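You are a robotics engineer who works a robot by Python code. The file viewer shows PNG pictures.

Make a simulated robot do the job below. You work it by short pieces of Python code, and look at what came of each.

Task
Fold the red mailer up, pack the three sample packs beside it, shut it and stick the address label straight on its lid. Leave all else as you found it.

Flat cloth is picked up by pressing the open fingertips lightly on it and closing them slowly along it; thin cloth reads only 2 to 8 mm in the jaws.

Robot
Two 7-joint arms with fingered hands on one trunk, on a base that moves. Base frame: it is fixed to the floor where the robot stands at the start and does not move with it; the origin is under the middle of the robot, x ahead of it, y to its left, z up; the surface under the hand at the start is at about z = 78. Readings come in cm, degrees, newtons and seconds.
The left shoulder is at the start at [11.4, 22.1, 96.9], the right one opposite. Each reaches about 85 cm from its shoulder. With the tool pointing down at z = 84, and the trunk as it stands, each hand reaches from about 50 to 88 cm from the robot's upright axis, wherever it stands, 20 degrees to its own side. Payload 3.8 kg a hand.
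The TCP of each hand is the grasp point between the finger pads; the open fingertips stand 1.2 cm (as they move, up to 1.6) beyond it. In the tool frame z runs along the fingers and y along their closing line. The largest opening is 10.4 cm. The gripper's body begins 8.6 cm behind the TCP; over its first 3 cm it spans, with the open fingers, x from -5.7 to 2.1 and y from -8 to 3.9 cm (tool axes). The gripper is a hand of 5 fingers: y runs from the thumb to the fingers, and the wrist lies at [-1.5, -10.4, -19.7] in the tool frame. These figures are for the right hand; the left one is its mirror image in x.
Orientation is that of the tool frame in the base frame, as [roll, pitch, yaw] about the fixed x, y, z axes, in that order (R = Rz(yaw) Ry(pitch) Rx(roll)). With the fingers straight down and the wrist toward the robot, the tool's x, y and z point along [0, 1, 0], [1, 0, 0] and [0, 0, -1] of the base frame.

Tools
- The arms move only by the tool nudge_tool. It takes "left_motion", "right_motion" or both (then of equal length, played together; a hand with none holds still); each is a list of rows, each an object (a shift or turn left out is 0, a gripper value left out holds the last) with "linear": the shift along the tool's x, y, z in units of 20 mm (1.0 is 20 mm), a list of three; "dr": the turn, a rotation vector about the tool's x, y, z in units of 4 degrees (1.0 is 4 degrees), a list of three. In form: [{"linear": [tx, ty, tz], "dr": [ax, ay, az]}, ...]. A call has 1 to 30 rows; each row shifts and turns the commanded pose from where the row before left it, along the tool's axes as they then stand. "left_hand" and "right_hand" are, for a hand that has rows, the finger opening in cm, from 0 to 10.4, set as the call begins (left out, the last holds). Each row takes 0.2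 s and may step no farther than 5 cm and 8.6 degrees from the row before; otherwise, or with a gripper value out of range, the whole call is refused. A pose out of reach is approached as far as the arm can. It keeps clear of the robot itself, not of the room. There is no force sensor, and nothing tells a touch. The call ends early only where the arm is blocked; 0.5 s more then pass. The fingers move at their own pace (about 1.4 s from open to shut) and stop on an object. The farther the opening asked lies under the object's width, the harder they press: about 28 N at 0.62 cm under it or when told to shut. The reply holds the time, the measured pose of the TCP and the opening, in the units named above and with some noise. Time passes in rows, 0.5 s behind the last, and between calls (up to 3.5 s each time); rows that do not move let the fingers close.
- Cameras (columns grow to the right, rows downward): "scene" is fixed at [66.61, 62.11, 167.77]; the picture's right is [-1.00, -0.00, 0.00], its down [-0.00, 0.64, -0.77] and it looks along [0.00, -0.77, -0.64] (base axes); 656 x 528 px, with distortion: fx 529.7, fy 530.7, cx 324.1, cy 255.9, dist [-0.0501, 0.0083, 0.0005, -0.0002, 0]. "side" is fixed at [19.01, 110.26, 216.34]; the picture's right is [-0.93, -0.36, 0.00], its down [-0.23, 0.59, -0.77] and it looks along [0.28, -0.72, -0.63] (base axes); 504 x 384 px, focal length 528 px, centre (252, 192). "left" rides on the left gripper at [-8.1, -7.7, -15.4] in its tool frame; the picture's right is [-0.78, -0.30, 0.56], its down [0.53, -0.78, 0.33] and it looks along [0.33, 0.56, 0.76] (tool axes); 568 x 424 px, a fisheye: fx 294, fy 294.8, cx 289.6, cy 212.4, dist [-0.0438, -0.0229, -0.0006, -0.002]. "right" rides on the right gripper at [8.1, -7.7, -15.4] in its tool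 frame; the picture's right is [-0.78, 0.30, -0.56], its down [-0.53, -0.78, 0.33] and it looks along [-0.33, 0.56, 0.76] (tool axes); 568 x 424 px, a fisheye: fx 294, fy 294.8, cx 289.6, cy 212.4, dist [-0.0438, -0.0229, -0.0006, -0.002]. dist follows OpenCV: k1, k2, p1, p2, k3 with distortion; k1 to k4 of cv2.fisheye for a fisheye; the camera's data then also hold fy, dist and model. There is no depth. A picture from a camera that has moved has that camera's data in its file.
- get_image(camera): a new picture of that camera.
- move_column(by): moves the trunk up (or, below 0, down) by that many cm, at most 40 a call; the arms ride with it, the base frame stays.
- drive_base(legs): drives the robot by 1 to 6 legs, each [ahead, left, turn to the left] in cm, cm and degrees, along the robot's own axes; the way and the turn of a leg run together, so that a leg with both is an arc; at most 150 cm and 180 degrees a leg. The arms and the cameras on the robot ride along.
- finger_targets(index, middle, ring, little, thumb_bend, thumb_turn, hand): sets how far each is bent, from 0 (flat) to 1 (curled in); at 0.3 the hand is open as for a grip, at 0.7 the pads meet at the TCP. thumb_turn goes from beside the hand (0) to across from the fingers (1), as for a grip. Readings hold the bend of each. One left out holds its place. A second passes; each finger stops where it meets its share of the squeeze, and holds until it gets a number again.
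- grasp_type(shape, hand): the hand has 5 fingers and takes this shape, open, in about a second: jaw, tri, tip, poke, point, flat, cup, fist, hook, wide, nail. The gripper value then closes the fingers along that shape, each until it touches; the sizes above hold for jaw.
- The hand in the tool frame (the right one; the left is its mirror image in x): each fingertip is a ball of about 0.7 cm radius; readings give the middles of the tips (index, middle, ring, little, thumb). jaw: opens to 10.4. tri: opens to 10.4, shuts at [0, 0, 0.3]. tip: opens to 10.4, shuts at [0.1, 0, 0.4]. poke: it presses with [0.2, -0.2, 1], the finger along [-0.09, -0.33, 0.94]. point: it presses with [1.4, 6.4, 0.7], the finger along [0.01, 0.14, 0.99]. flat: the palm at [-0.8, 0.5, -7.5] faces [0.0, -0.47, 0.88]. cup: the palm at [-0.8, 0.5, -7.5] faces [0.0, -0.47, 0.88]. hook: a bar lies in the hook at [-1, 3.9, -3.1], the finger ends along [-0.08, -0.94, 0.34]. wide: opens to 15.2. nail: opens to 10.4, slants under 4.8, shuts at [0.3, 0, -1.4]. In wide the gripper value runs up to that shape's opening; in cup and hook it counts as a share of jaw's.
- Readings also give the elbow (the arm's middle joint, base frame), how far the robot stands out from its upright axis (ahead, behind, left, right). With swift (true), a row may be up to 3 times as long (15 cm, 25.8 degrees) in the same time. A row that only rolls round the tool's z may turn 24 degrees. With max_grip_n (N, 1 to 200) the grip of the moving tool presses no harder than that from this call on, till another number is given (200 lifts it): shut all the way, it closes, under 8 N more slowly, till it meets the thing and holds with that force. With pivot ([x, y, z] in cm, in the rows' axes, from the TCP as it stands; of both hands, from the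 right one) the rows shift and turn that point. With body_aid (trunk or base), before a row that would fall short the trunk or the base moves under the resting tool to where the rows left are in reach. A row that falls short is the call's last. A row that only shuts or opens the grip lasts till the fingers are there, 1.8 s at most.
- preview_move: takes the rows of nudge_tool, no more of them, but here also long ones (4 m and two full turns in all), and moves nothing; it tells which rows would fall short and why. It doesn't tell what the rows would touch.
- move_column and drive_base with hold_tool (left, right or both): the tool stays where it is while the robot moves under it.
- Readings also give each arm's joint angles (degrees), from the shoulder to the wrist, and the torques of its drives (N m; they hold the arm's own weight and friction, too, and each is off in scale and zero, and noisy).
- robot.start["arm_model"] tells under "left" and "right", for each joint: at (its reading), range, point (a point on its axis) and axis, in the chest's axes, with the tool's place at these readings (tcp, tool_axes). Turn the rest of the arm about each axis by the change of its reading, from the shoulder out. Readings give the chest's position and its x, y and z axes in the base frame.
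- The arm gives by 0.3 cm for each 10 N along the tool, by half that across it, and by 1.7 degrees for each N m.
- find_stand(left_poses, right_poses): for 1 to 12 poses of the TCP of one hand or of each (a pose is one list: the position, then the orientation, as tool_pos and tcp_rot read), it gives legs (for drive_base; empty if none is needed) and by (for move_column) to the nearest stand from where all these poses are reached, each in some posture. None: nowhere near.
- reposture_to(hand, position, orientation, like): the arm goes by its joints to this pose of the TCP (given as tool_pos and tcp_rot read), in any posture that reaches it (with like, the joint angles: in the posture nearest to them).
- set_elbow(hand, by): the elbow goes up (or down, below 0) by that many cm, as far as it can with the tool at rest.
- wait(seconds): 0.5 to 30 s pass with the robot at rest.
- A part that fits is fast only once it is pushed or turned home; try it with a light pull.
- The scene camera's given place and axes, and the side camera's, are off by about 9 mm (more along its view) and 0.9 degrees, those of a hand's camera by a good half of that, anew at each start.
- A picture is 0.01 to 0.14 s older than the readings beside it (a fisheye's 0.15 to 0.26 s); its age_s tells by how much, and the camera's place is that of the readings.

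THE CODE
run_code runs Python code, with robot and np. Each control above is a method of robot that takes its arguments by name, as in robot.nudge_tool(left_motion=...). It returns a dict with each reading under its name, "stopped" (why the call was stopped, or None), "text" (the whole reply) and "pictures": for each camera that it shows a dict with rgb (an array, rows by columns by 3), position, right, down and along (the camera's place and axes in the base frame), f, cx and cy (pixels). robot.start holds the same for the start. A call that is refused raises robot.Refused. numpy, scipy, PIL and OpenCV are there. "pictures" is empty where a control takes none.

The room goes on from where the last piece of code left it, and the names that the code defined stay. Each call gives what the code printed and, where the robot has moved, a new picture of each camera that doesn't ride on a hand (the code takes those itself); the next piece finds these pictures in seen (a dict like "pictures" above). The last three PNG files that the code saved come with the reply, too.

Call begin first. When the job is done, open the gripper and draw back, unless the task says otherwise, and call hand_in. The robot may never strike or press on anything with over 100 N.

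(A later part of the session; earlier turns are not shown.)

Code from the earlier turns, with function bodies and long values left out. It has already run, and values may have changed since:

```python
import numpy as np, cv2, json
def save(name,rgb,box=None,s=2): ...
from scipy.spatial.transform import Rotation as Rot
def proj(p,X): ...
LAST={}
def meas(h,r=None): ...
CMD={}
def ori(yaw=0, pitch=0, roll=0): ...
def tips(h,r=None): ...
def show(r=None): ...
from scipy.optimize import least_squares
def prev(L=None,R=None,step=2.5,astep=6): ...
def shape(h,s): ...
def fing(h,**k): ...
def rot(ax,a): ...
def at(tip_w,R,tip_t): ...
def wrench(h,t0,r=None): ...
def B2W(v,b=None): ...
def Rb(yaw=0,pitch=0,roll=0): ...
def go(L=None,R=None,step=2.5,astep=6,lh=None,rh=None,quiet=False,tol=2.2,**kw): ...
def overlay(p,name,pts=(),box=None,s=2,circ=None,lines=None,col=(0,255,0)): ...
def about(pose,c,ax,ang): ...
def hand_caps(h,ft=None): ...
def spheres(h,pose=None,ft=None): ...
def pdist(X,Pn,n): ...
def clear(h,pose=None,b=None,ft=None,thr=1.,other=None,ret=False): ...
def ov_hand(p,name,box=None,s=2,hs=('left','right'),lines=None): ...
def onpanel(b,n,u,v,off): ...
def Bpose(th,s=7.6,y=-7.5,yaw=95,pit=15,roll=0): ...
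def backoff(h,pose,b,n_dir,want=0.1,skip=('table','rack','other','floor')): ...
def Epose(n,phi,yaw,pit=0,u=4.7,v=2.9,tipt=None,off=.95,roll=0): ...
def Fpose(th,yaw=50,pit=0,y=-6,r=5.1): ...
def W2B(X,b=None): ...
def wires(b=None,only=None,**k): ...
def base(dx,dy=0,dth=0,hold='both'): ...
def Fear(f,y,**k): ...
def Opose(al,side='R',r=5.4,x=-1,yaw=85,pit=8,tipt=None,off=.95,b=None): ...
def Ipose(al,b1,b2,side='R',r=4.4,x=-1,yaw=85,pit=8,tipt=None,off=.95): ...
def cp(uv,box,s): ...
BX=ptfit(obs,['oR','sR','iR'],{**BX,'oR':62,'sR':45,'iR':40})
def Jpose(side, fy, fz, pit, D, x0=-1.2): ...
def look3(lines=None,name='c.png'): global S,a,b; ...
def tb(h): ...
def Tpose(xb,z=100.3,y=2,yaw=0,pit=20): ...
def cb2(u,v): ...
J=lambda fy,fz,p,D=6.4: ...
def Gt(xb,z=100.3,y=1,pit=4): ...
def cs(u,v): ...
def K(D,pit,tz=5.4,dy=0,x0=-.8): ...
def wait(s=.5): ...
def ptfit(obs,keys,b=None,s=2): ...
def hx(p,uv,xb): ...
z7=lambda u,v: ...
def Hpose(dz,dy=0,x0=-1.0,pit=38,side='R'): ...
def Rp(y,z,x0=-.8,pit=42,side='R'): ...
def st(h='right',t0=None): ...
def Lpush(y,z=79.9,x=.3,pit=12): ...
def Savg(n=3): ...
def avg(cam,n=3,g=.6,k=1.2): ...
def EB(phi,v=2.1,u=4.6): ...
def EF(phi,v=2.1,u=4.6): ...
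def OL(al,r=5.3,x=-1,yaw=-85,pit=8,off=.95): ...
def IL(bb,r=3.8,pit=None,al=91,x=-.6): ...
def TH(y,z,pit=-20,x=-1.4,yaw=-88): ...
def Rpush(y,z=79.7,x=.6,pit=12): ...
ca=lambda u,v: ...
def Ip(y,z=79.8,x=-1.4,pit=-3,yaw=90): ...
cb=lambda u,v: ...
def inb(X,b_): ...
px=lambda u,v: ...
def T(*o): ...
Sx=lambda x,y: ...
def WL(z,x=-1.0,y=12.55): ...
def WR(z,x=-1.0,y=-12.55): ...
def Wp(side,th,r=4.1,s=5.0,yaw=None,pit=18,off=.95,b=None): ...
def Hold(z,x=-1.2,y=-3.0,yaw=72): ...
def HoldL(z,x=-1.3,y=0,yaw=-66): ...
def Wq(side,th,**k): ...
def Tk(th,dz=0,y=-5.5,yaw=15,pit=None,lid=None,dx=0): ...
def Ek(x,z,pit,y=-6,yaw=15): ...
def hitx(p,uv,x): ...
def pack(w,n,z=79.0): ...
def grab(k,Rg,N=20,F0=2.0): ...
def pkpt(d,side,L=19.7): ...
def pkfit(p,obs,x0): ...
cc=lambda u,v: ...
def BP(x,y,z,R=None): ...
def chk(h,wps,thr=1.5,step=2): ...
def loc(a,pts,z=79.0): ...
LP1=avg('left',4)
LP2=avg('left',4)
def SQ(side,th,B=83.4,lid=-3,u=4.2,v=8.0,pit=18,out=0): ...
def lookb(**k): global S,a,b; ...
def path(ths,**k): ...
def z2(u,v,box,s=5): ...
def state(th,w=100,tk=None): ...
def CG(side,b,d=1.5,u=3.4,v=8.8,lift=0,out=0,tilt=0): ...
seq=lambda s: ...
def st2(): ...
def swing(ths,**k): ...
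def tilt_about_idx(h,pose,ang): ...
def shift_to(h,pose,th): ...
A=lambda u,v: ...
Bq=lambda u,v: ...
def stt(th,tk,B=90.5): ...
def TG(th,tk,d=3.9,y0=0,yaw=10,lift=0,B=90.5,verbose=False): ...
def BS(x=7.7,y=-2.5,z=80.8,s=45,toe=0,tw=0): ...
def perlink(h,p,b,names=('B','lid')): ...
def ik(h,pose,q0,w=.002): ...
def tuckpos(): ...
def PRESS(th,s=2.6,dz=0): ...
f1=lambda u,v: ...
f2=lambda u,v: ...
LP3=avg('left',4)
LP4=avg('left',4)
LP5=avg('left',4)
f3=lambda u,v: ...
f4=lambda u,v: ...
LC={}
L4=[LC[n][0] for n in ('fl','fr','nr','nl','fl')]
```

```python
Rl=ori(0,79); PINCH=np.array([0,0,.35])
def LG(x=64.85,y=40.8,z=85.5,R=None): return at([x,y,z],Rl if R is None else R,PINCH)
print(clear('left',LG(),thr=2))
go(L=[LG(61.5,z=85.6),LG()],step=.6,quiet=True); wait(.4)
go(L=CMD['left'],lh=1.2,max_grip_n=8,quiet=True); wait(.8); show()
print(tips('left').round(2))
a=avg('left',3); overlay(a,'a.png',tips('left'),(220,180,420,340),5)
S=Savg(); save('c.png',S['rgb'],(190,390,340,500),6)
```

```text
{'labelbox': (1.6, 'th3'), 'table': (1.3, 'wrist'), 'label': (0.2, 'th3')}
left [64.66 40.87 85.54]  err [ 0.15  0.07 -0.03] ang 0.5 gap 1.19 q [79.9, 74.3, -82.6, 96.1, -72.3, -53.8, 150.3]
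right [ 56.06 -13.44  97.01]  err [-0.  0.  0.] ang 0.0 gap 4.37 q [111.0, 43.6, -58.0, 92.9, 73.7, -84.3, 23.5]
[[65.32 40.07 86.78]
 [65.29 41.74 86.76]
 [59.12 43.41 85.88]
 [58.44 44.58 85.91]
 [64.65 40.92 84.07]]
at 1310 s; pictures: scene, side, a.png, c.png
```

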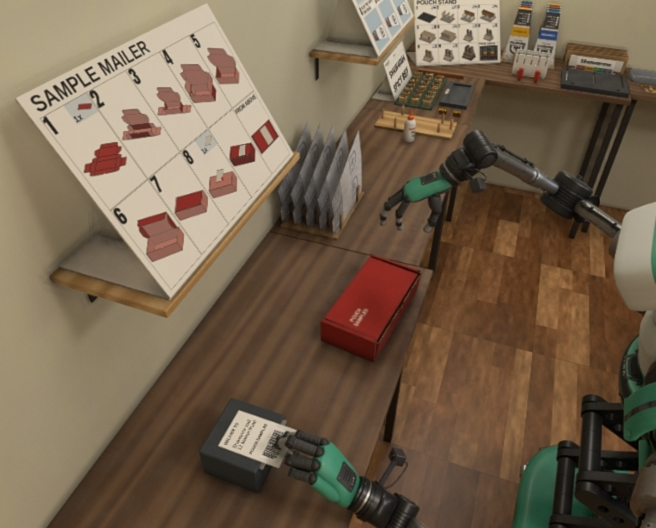

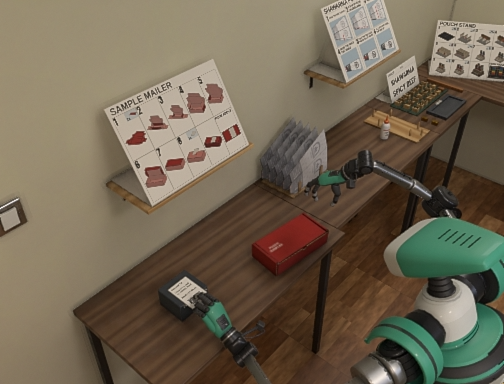

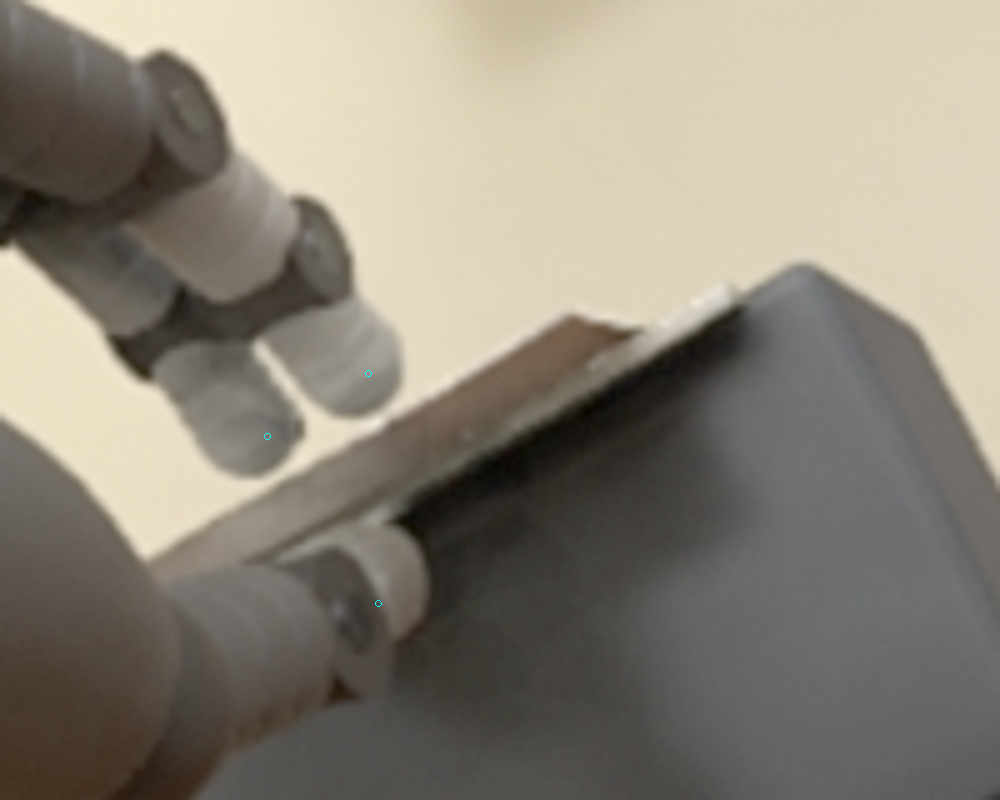

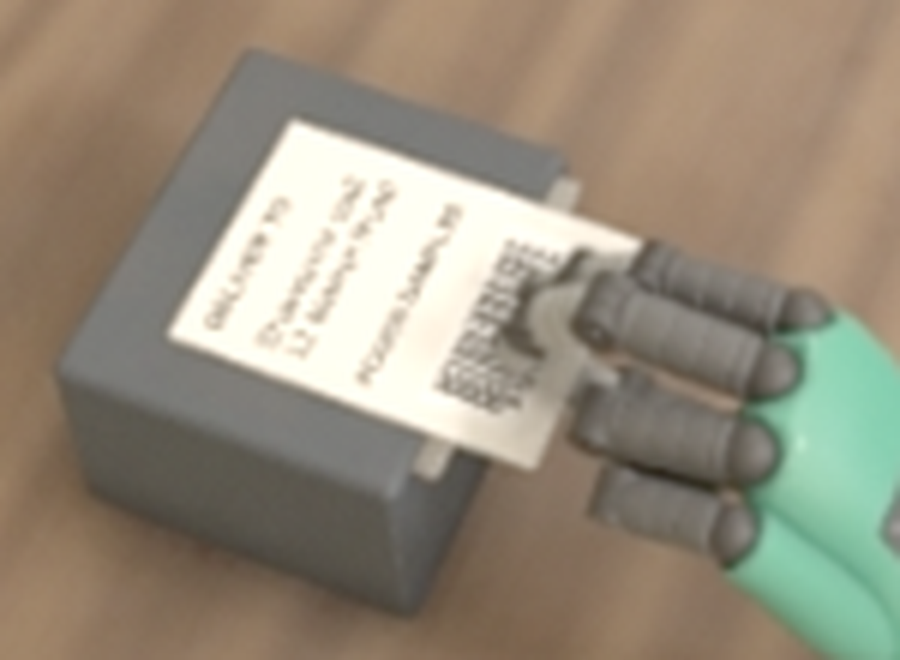

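```python
TL=np.array(LAST['left_joint torques'])
go(L=CMD['left'],lh=0,max_grip_n=8,quiet=True); wait(1.2); show()
print(tips('left').round(2),np.array(LAST['left_fingertips']).round(2).tolist(),wrench('left',TL))
a=avg('left',3); overlay(a,'a.png',tips('left'),(220,180,420,340),5)
S=Savg(); save('c.png',S['rgb'],(190,390,340,500),6)
```

```text
left [64.65 40.87 85.55]  err [ 0.14  0.07 -0.02] ang 0.4 gap 0.0 q [79.9, 74.2, -82.6, 96.1, -72.4, -53.8, 150.3]
right [ 56.06 -13.44  97.02]  err [-0.    0.    0.01] ang 0.0 gap 4.37 q [111.0, 43.6, -58.0, 92.9, 73.7, -84.3, 23.5]
[[65.05 39.95 86.08]
 [65.06 41.79 86.09]
 [58.11 43.38 86.32]
 [57.62 44.64 86.3 ]
 [64.81 40.99 85.04]] [[-0.92, 0.59, 0.29], [0.92, 0.61, 0.29], [2.48, -0.5, -6.58], [3.74, -0.61, -7.06], [0.12, -0.47, 0.25]] [0.69 0.02 0.15]
at 1312 s; pictures: scene, side, a.png, c.png
```

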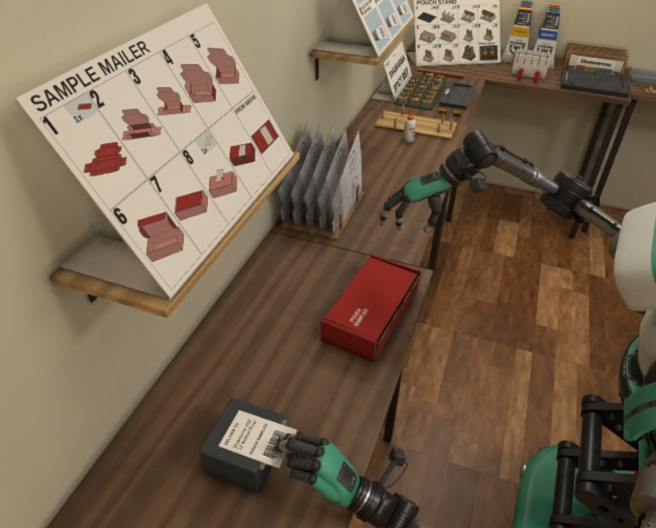

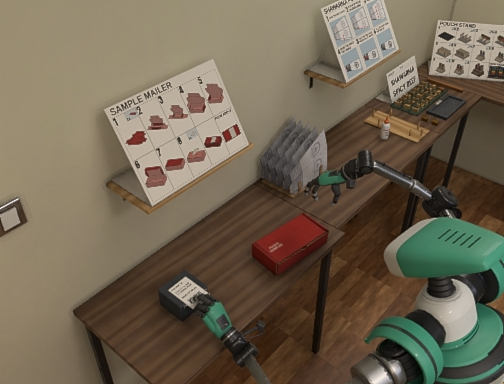

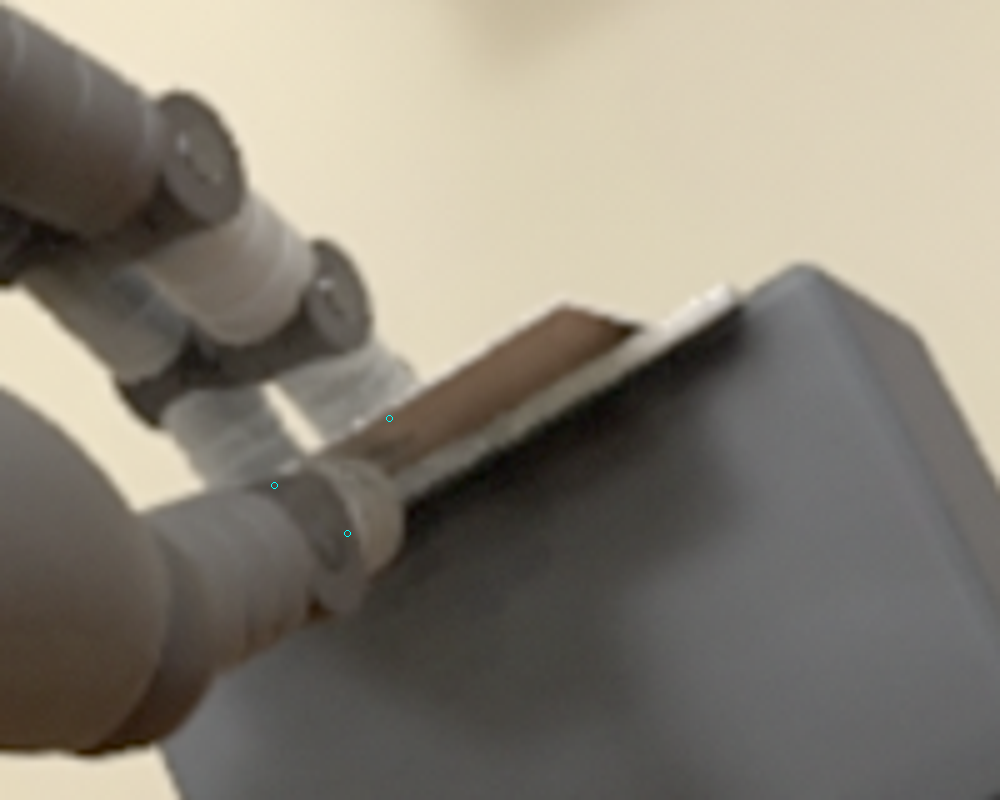

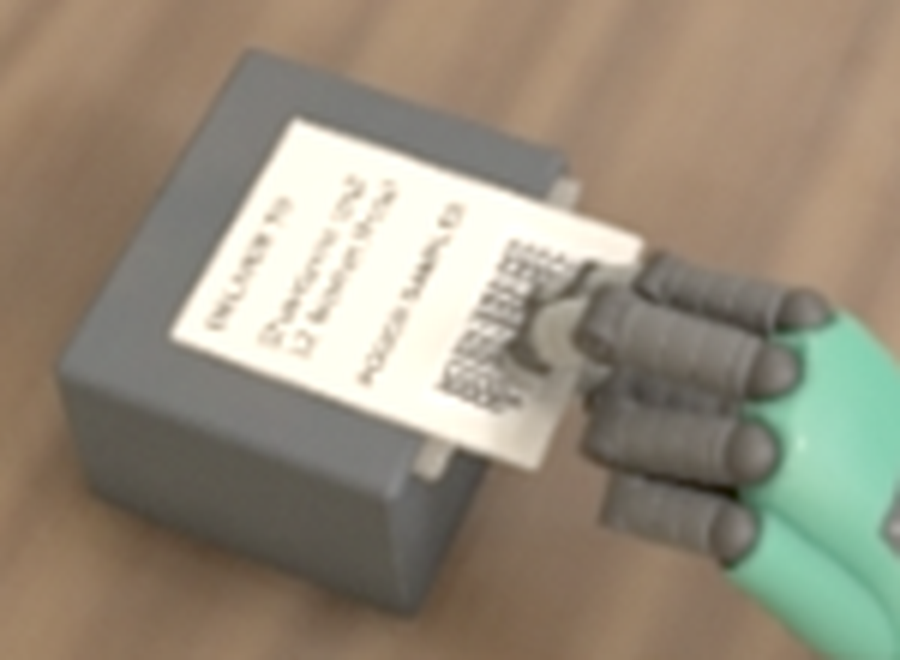

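```python
go(L=LG(64.95,z=87.0),step=.2,quiet=True); wait(.4); show()
print(np.array(LAST['left_fingertips']).round(2).tolist(),wrench('left',TL))
a=avg('left',3); overlay(a,'a.png',tips('left'),(220,180,420,340),5)
S=Savg(); save('c.png',S['rgb'],(190,390,340,500),6)
```

```text
left [64.67 40.85 87.19]  err [0.06 0.05 0.12] ang 0.4 gap 0.0 q [80.8, 75.2, -81.5, 97.4, -71.0, -52.1, 149.0]
right [ 56.06 -13.44  97.02]  err [-0.    0.    0.01] ang 0.0 gap 4.37 q [111.0, 43.6, -58.0, 92.9, 73.7, -84.3, 23.5]
[[-0.92, 0.59, 0.29], [0.92, 0.61, 0.29], [2.51, -0.55, -6.48], [3.63, -0.47, -6.95], [0.12, -0.47, 0.25]] [-0.22  0.36  0.23]
at 1315 s; pictures: scene, side, a.png, c.png
```

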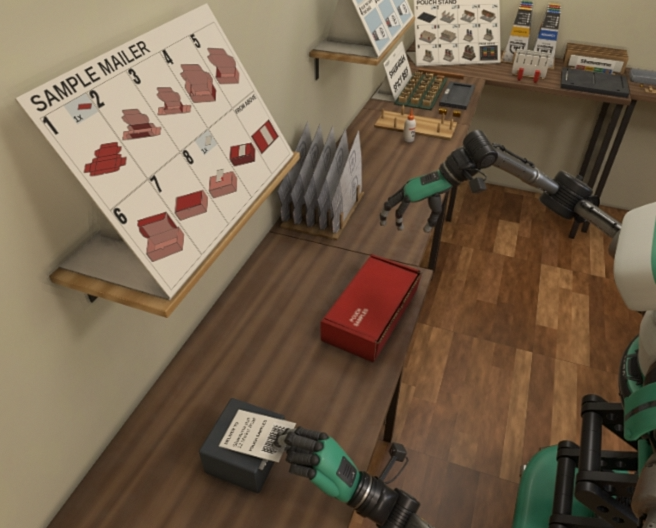

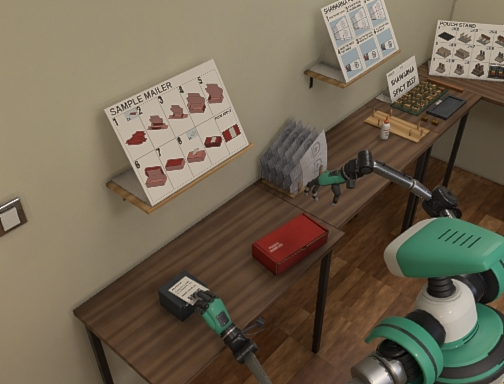

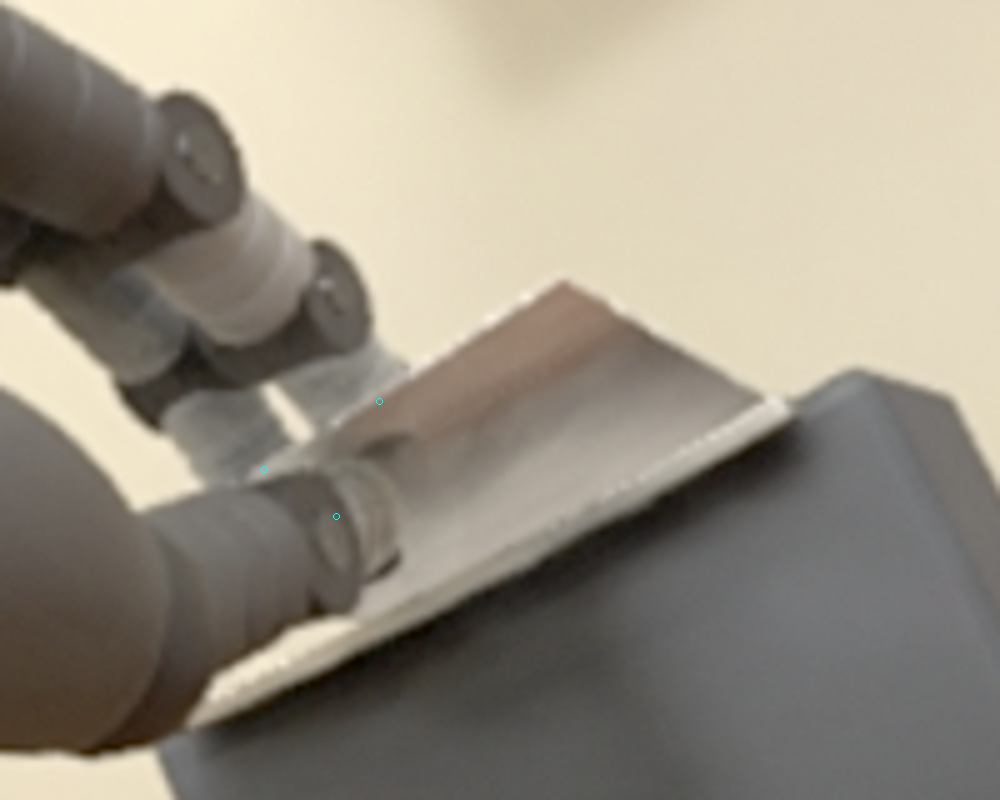

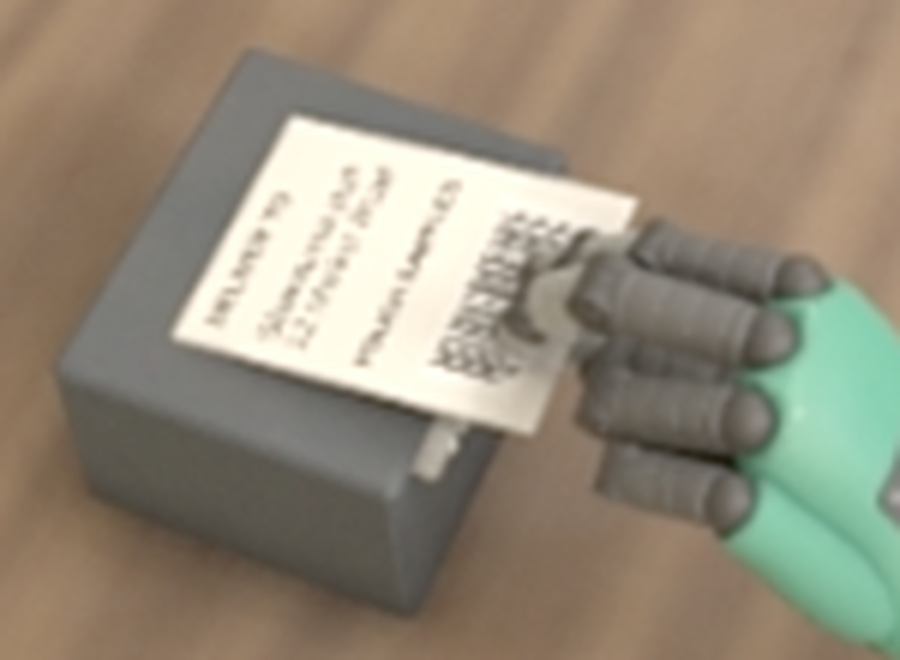

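```python
go(L=LG(64.7,z=90.5),step=.3,quiet=True); wait(.6); show()
print(np.array(LAST['left_fingertips']).round(2).tolist(),wrench('left',TL))
a=avg('left',3); overlay(a,'a.png',tips('left'),(220,180,440,380),5)
S=Savg(); save('c.png',S['rgb'],(190,380,340,500),6)
```

```text
left [64.29 41.03 90.54]  err [-0.07  0.23 -0.03] ang 0.5 gap 0.0 q [82.5, 78.1, -78.9, 101.2, -67.4, -48.7, 145.9]
right [ 56.06 -13.44  97.01]  err [-0.  0.  0.] ang 0.0 gap 4.37 q [111.0, 43.6, -58.0, 92.9, 73.7, -84.3, 23.5]
[[-0.92, 0.59, 0.29], [0.92, 0.61, 0.29], [2.51, -0.55, -6.48], [3.63, -0.47, -6.95], [0.12, -0.47, 0.25]] [-1.16  0.51  0.35]
at 1318 s; pictures: scene, side, a.png, c.png
```

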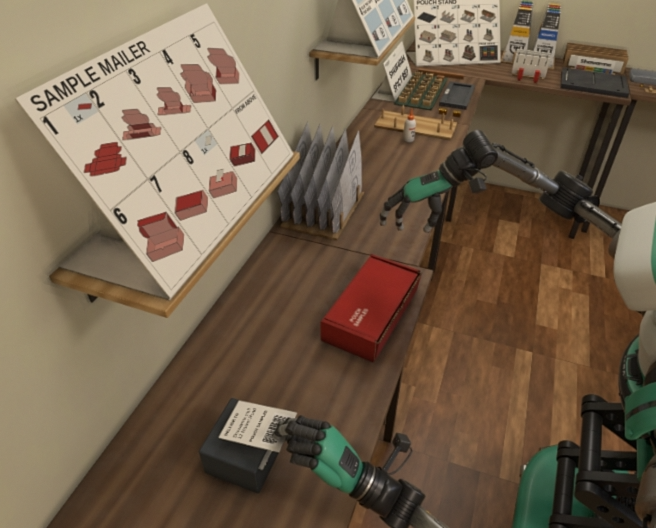

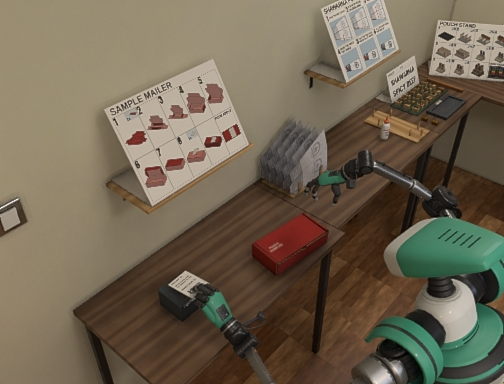

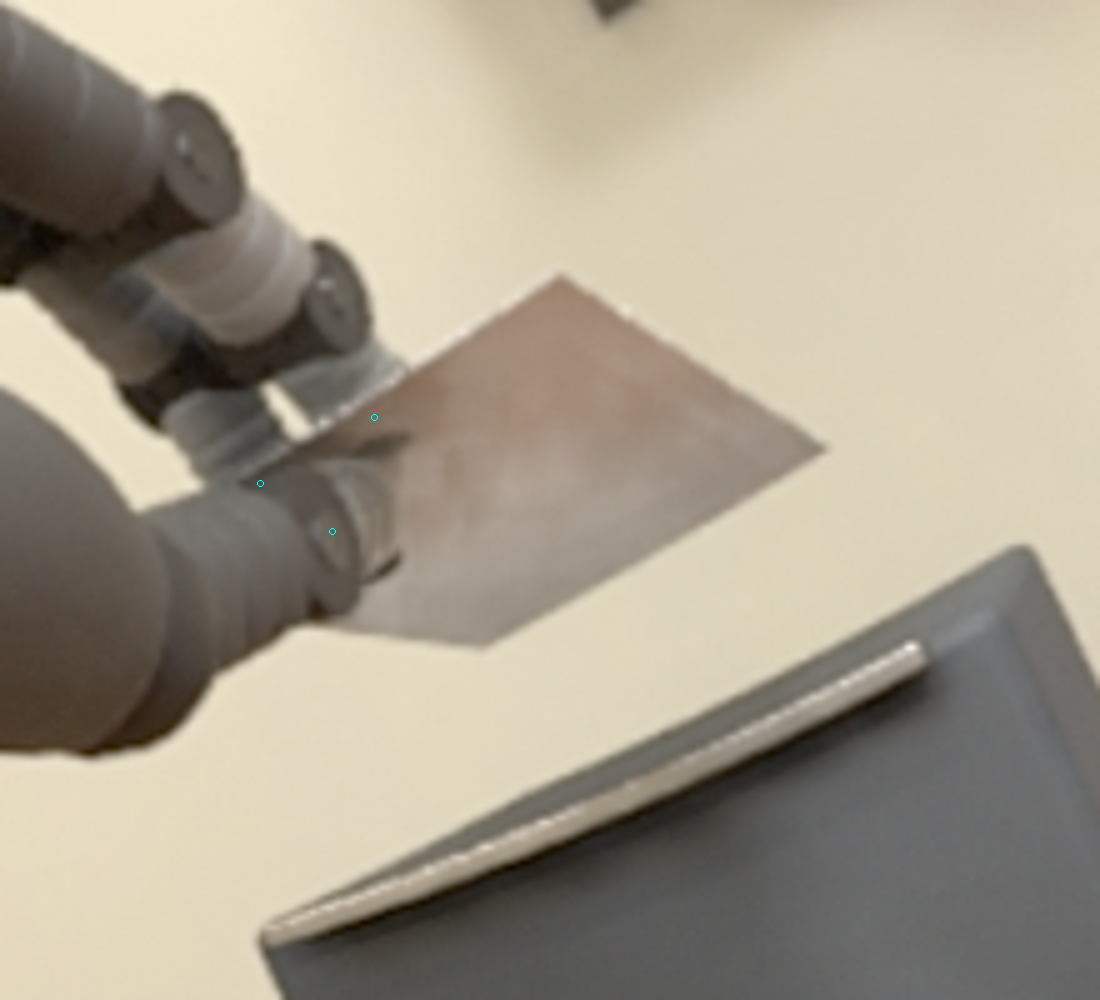

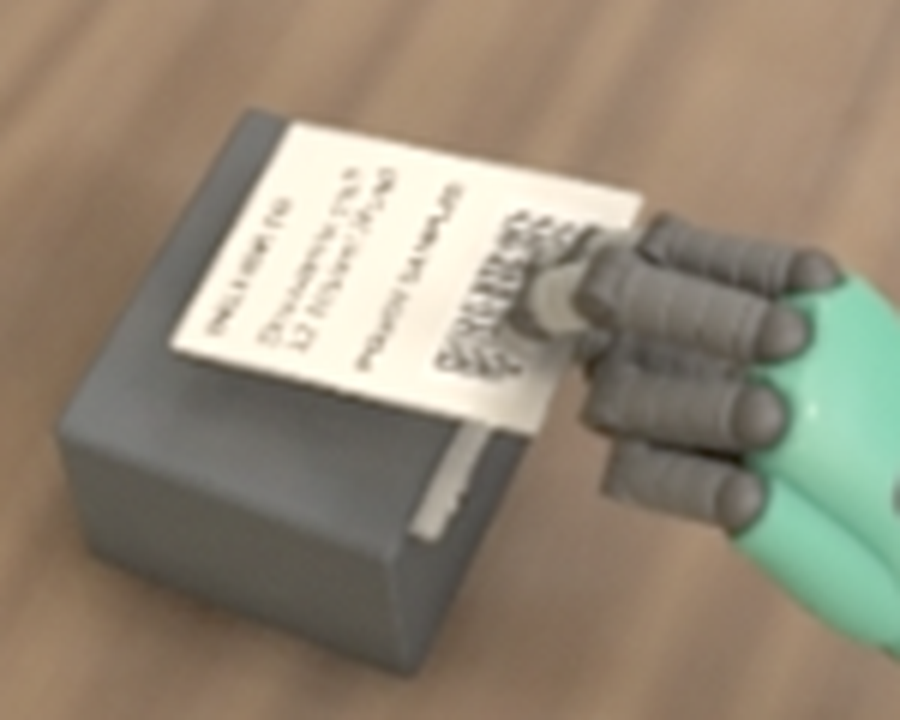

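```python
LW,LL=7.55,11.3
LCN={'fl':[LL/2,LW/2,0],'fr':[LL/2,-LW/2,0],'nr':[-LL/2,-LW/2,0],'nl':[-LL/2,LW/2,0]}
def lfit(obs,x0,pinch=None,flat=None):
    def f(x):
        R=Rot.from_rotvec(x[3:]).as_matrix(); r=[w*(proj(p,x[:3]+R@np.array(LCN[n]))-np.array(uv)) for p,n,uv,w in obs]
        if pinch is not None: r.append([30*(pinch-x[:3])@R[:,2]])
        if flat is not None: r.append([30*(x[2]-flat),300*x[3],300*x[4]])
        return np.concatenate(r)
    r=least_squares(f,x0); R=Rot.from_rotvec(r.x[3:]); print(r.x[:3].round(2),'rpy',R.as_euler('xyz',degrees=True).round(1),r.fun.round(1)); return r.x[:3],R.as_matrix()
zz=lambda u,v,box,s:np.array([box[0]+u/s-.5,box[1]+v/s-.5])
X=tips('left'); pin=(X[0]+X[1])/4+X[4]/2
oa=[(a,n,zz(*uv,(220,180),5),1) for n,uv in [('nr',(562,274)),('fr',(829,449)),('fl',(484,648))]]
os_=[(S,n,zz(*uv,(190,380),6),1) for n,uv in [('fl',(172,346)),('fr',(293,122)),('nr',(643,194)),('nl',(535,436))]]
p0,R0_=meas('left')
for ob in (oa,os_,oa+os_):
    c,Rl_=lfit(ob,np.r_[69,41,89.7,0,.19,0],pinch=pin); print('  in tool',(R0_.T@(c-p0)).round(2),'pinch in label',(Rl_.T@(pin-c)).round(2))
LT=(R0_.T@(c-p0),R0_.T@Rl_)
```

```text
[68.76 40.66 89.8 ] rpy [-2.  10.5  0.6] [ 0.   0.2  0.4 -0.4 -0.4  0.4 -0.1]
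  in tool [-0.36  0.15  4.53] pinch in label [-4.26  0.48 -0.  ]
[69.18 40.78 89.81] rpy [-3.4  9.4  1.2] [ 0.6 -0.2 -0.1 -0.1 -0.7  0.4  0.2 -0.1 -0. ]
  in tool [-0.23  0.24  4.93] pinch in label [-4.66  0.41 -0.  ]
[69.12 40.76 89.79] rpy [-3.5 10.1  0.7] [ 0.6  1.  -0.6 -0.9  0.4  1.1  1.1 -0.2  0.7  0.1 -0.3  0.5  0.2 -0.1 -0.8]
  in tool [-0.26  0.21  4.88] pinch in label [-4.61  0.39 -0.03]
at 1318 s; pictures: none, as the robot has not moved
```

```python
b=avg('right',4); overlay(b,'b.png',lines=wires(BX,only=['lid','F','sL','sR']))
def LPose(xf=5.9,y=-2.0,h=0.,al=19.,dyaw=0,zl=84.6):
    Rlab=rot('z',BX['yaw']+dyaw)@rot('y',al); far=B2W([xf,y,zl+h]); c=far-Rlab@np.array([LL/2,0,0])
    R=Rlab@LT[1].T; return (c-R@LT[0],R)
print(LPose()[0],clear('left',LPose(),thr=2))
wl=[(CMD['left'][0]+[-2,-3,2],CMD['left'][1]),(np.array([59,22,93]),LPose()[1]),LPose(h=4),LPose(h=2.5)]
go(R=(np.array([54,-22,101.]),Rb(45,0)),step=2.5,quiet=True)
chk('left',wl,thr=2); r=prev(L=wl+[LPose()],step=3.5)
```

```text
[57.61 -3.22 87.94] {'F': (1.3, 'th2'), 'lid': (1.4, 'th2'), 'tuck': (1.4, 'th2')}
{}
every row is in reach
left fingertips at the last pose, as now bent (base frame): [[52.9, -24.1, 88.4], [53.7, -22.6, 88.5], [48.4, -18.0, 90.0], [48.6, -16.7, 90.2], [52.9, -23.1, 87.5]]
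at 1320 s; pictures: scene, side, b.png
```

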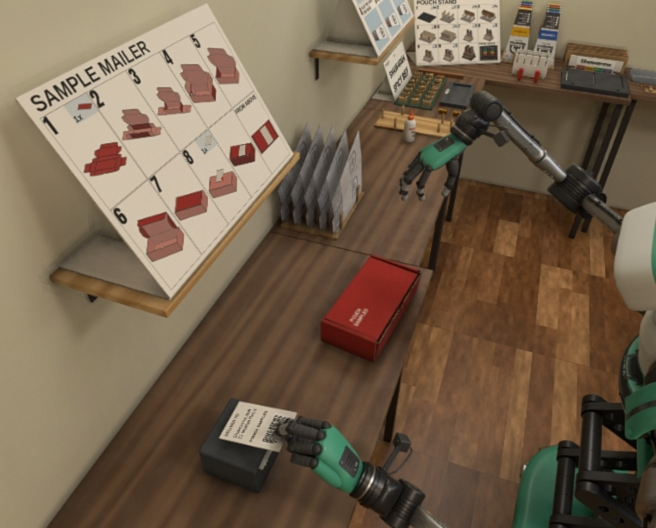

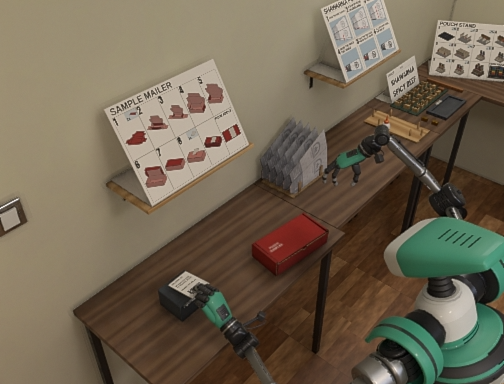

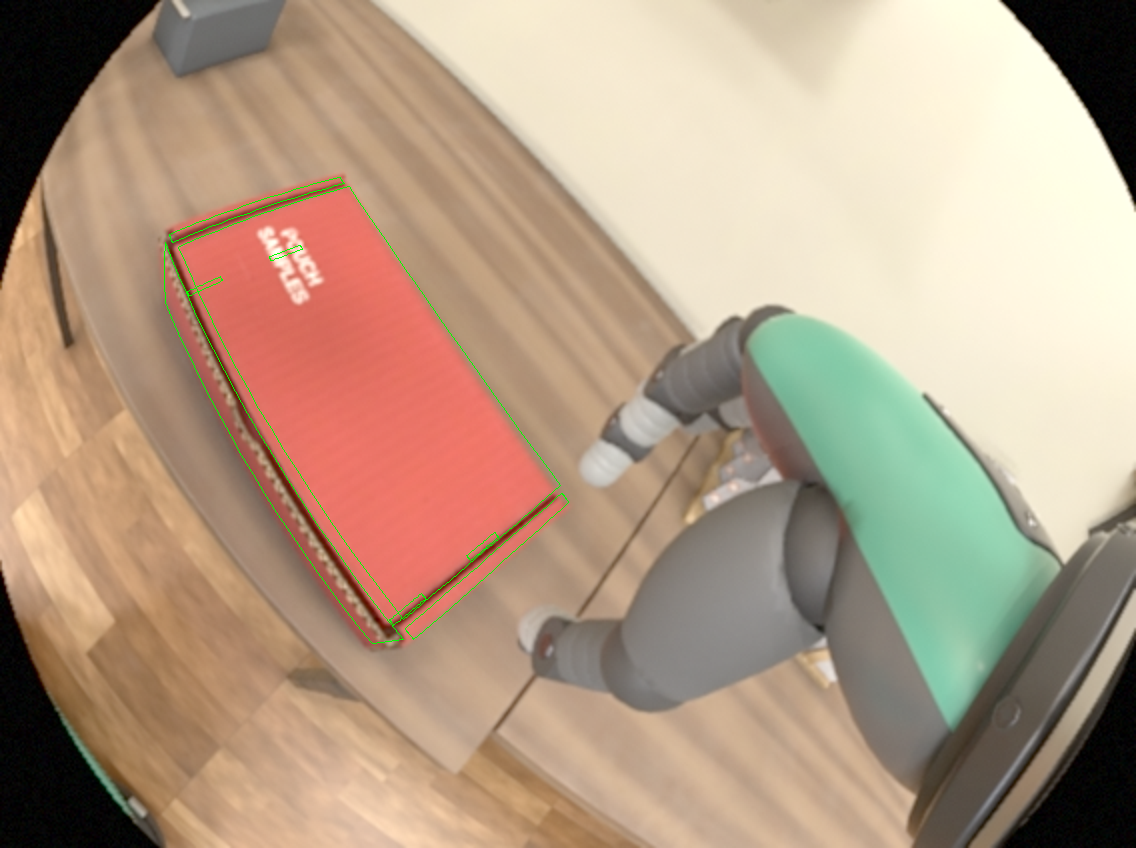

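```python
BR0=b
go(L=wl,step=1.5,astep=3)
base(6)
shape('right','point'); fing('right',index=0); wait(1.5)
RI=list(LAST['right_fingertips'][0]); print(np.array(LAST['right_fingertips']).round(2).tolist())
def PIN(z,x=4.9,y=-2.0,yaw=72,pit=-15): return at(B2W([x,y,z]),Rb(yaw,pit),RI)
for z in (92,85.8): print(clear('right',PIN(z),thr=1.5,other=(LPose(),None)),(PIN(z)[0]+PIN(z)[1]@[-1.5,-10.4,-19.7]).round(1))
chk('right',[PIN(93,y=-8)],thr=2); r=prev(R=[PIN(93,y=-8),PIN(85.8)])
```

```text
left [57.6  -3.12 90.49]  err [-0.01  0.1   0.05] ang 0.3 gap 0.0 q [91.1, 24.0, -85.7, 108.8, -35.5, -77.1, 88.8]
right [ 54.1  -22.24 100.95]  err [ 0.1  -0.24 -0.05] ang 0.4 gap 4.37 q [113.6, 47.4, -50.6, 79.3, 89.4, -93.6, -8.9]
chest [ 5.41  3.86 98.69] [-0.5, 4.45, -23.0]
[[1.27, 9.61, -2.5], [-0.97, -0.73, -5.62], [-2.48, -0.98, -6.22], [-3.72, -1.08, -6.57], [1.76, 3.07, -2.62]]
{} [ 62.9 -19.2 113.8]
{'B': (1.2, 'idx3'), 'lid': (0.5, 'idx3')} [ 62.9 -19.2 107.6]
{}
every row is in reach
right fingertips at the last pose, as now bent (base frame): [[60.8, -27.7, 85.9], [55.9, -35.7, 91.6], [56.9, -36.9, 92.2], [57.7, -37.7, 92.6], [56.0, -31.7, 87.7]]
at 1334 s; pictures: scene, side
```

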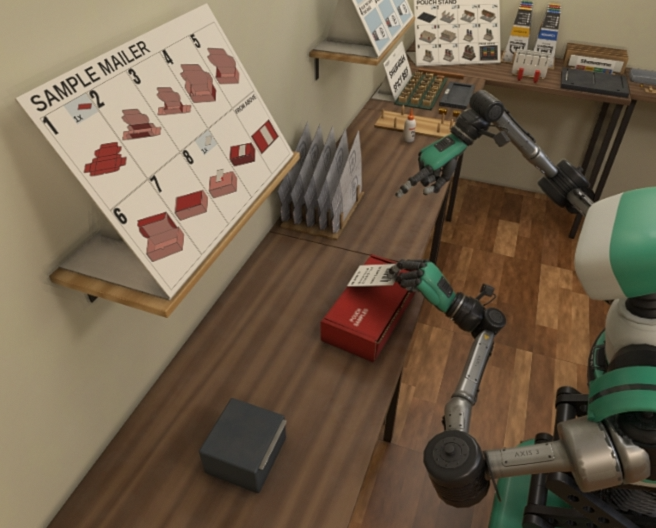

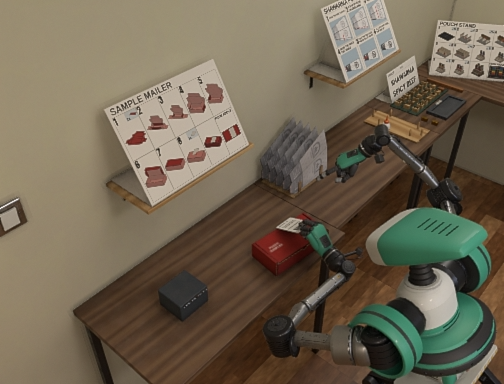

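```python
go(R=[PIN(95,y=-10),PIN(92,y=-6)],step=2)
def labW():
    p,R=meas('left'); c=p+R@LT[0]; Rr=R@LT[1]; return np.array([c+Rr@np.array(LCN[n]) for n in ('fl','fr','nr','nl','fl')])
b=avg('right',4); a=avg('left',3); S=Savg()
overlay(b,'b.png',lines=wires(BX,only=['lid','F'])+[labW()]); overlay(a,'a.png',lines=wires(BX,only=['lid','F'])+[labW()])
overlay(S,'c.png',[],(310,240,450,370),7,lines=wires(BX,only=['lid','F'])+[labW()])
```

```text
left [57.37 -3.19 90.48]  err [-0.11  0.07 -0.02] ang 0.0 gap 0.0 q [88.4, 25.2, -87.3, 119.3, -37.8, -85.3, 84.4]
right [ 63.18 -18.3   92.16]  err [ 0.02 -0.22  0.09] ang 0.1 gap 5.03 q [112.2, 29.6, -57.5, 58.3, 87.4, -101.4, -38.5]
at 1336 s; pictures: scene, side, b.png, a.png, c.png
```

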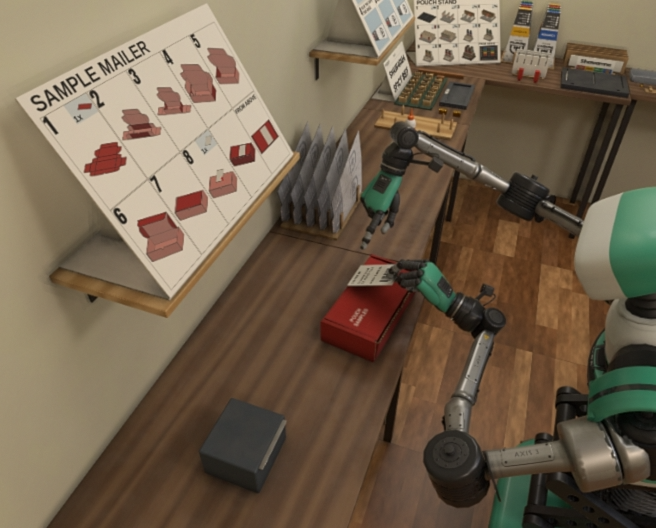

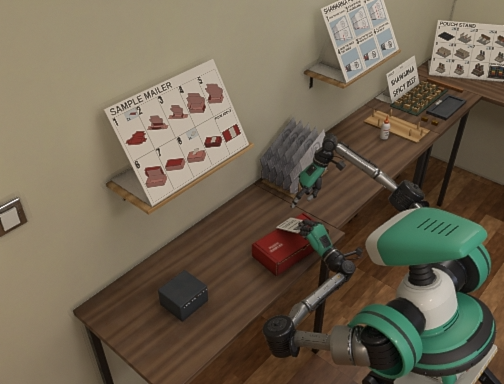

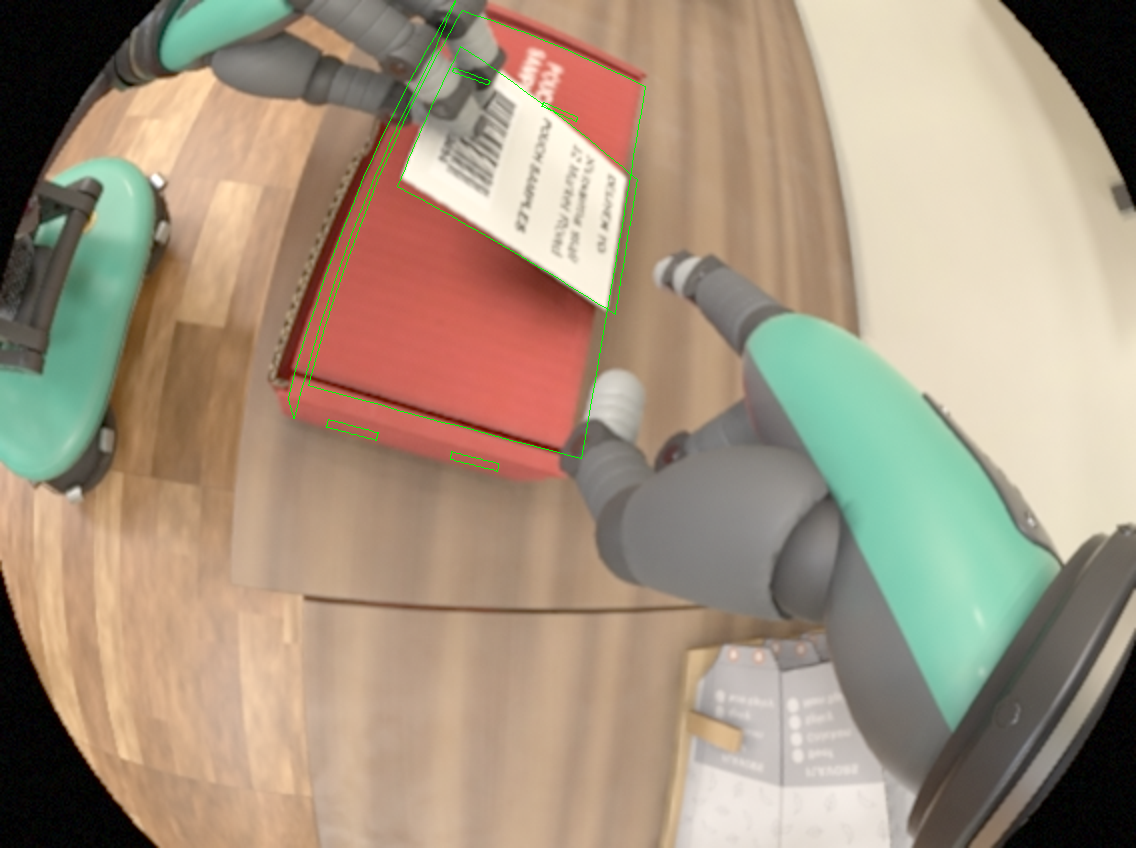

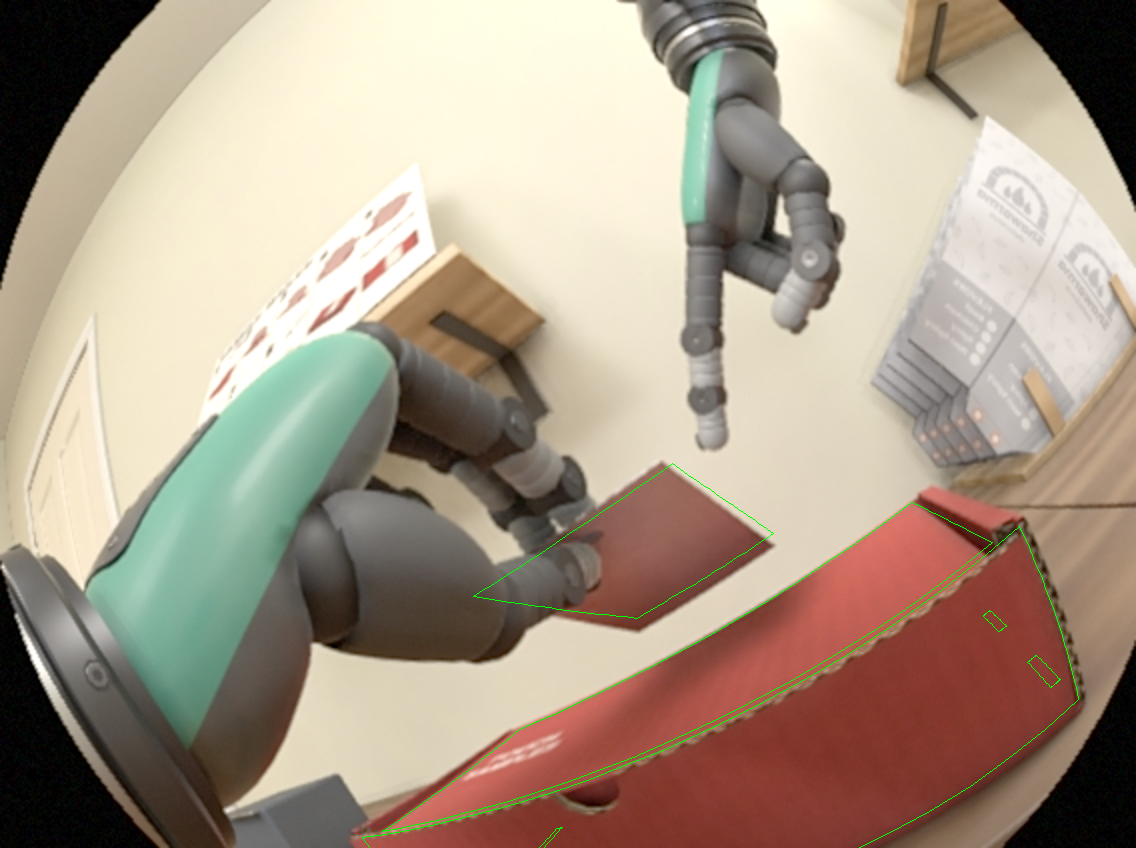

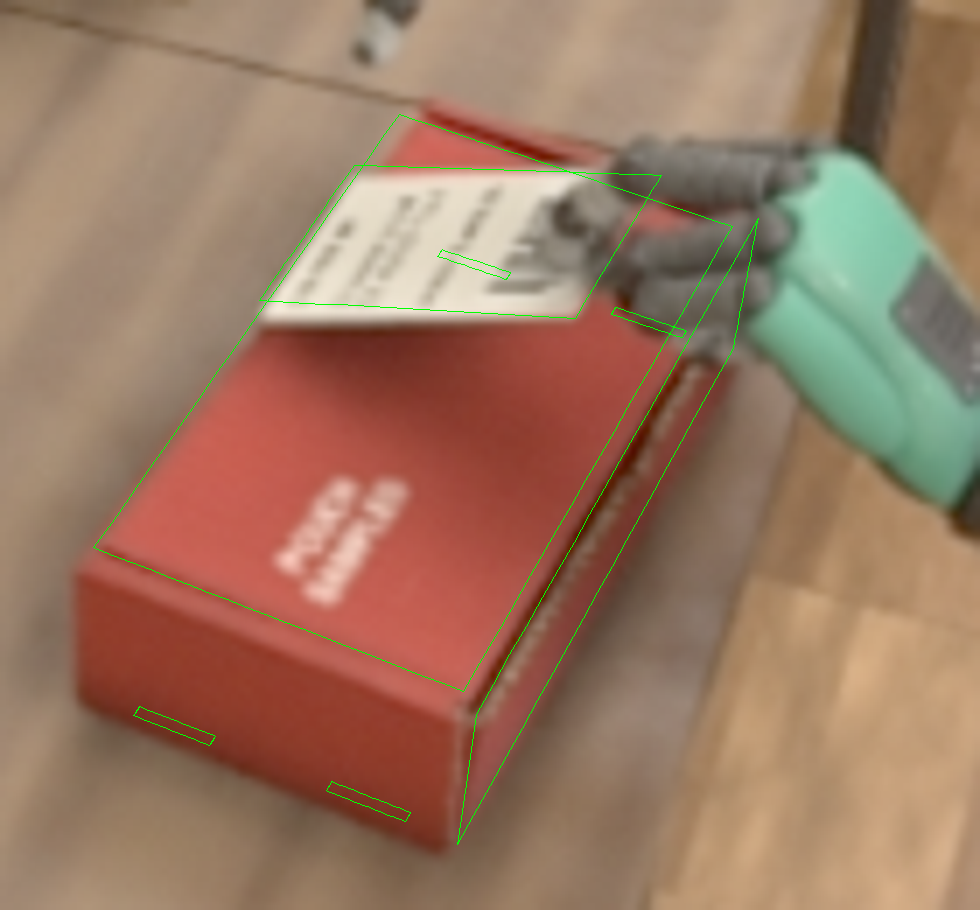

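```python
save('b.png',b['rgb'],(125,0,335,250),5); save('a.png',a['rgb'],(240,210,420,340),6); save('c.png',S['rgb'],(310,240,450,370),7)
```

```text
at 1336 s; pictures: b.png, a.png, c.png
```

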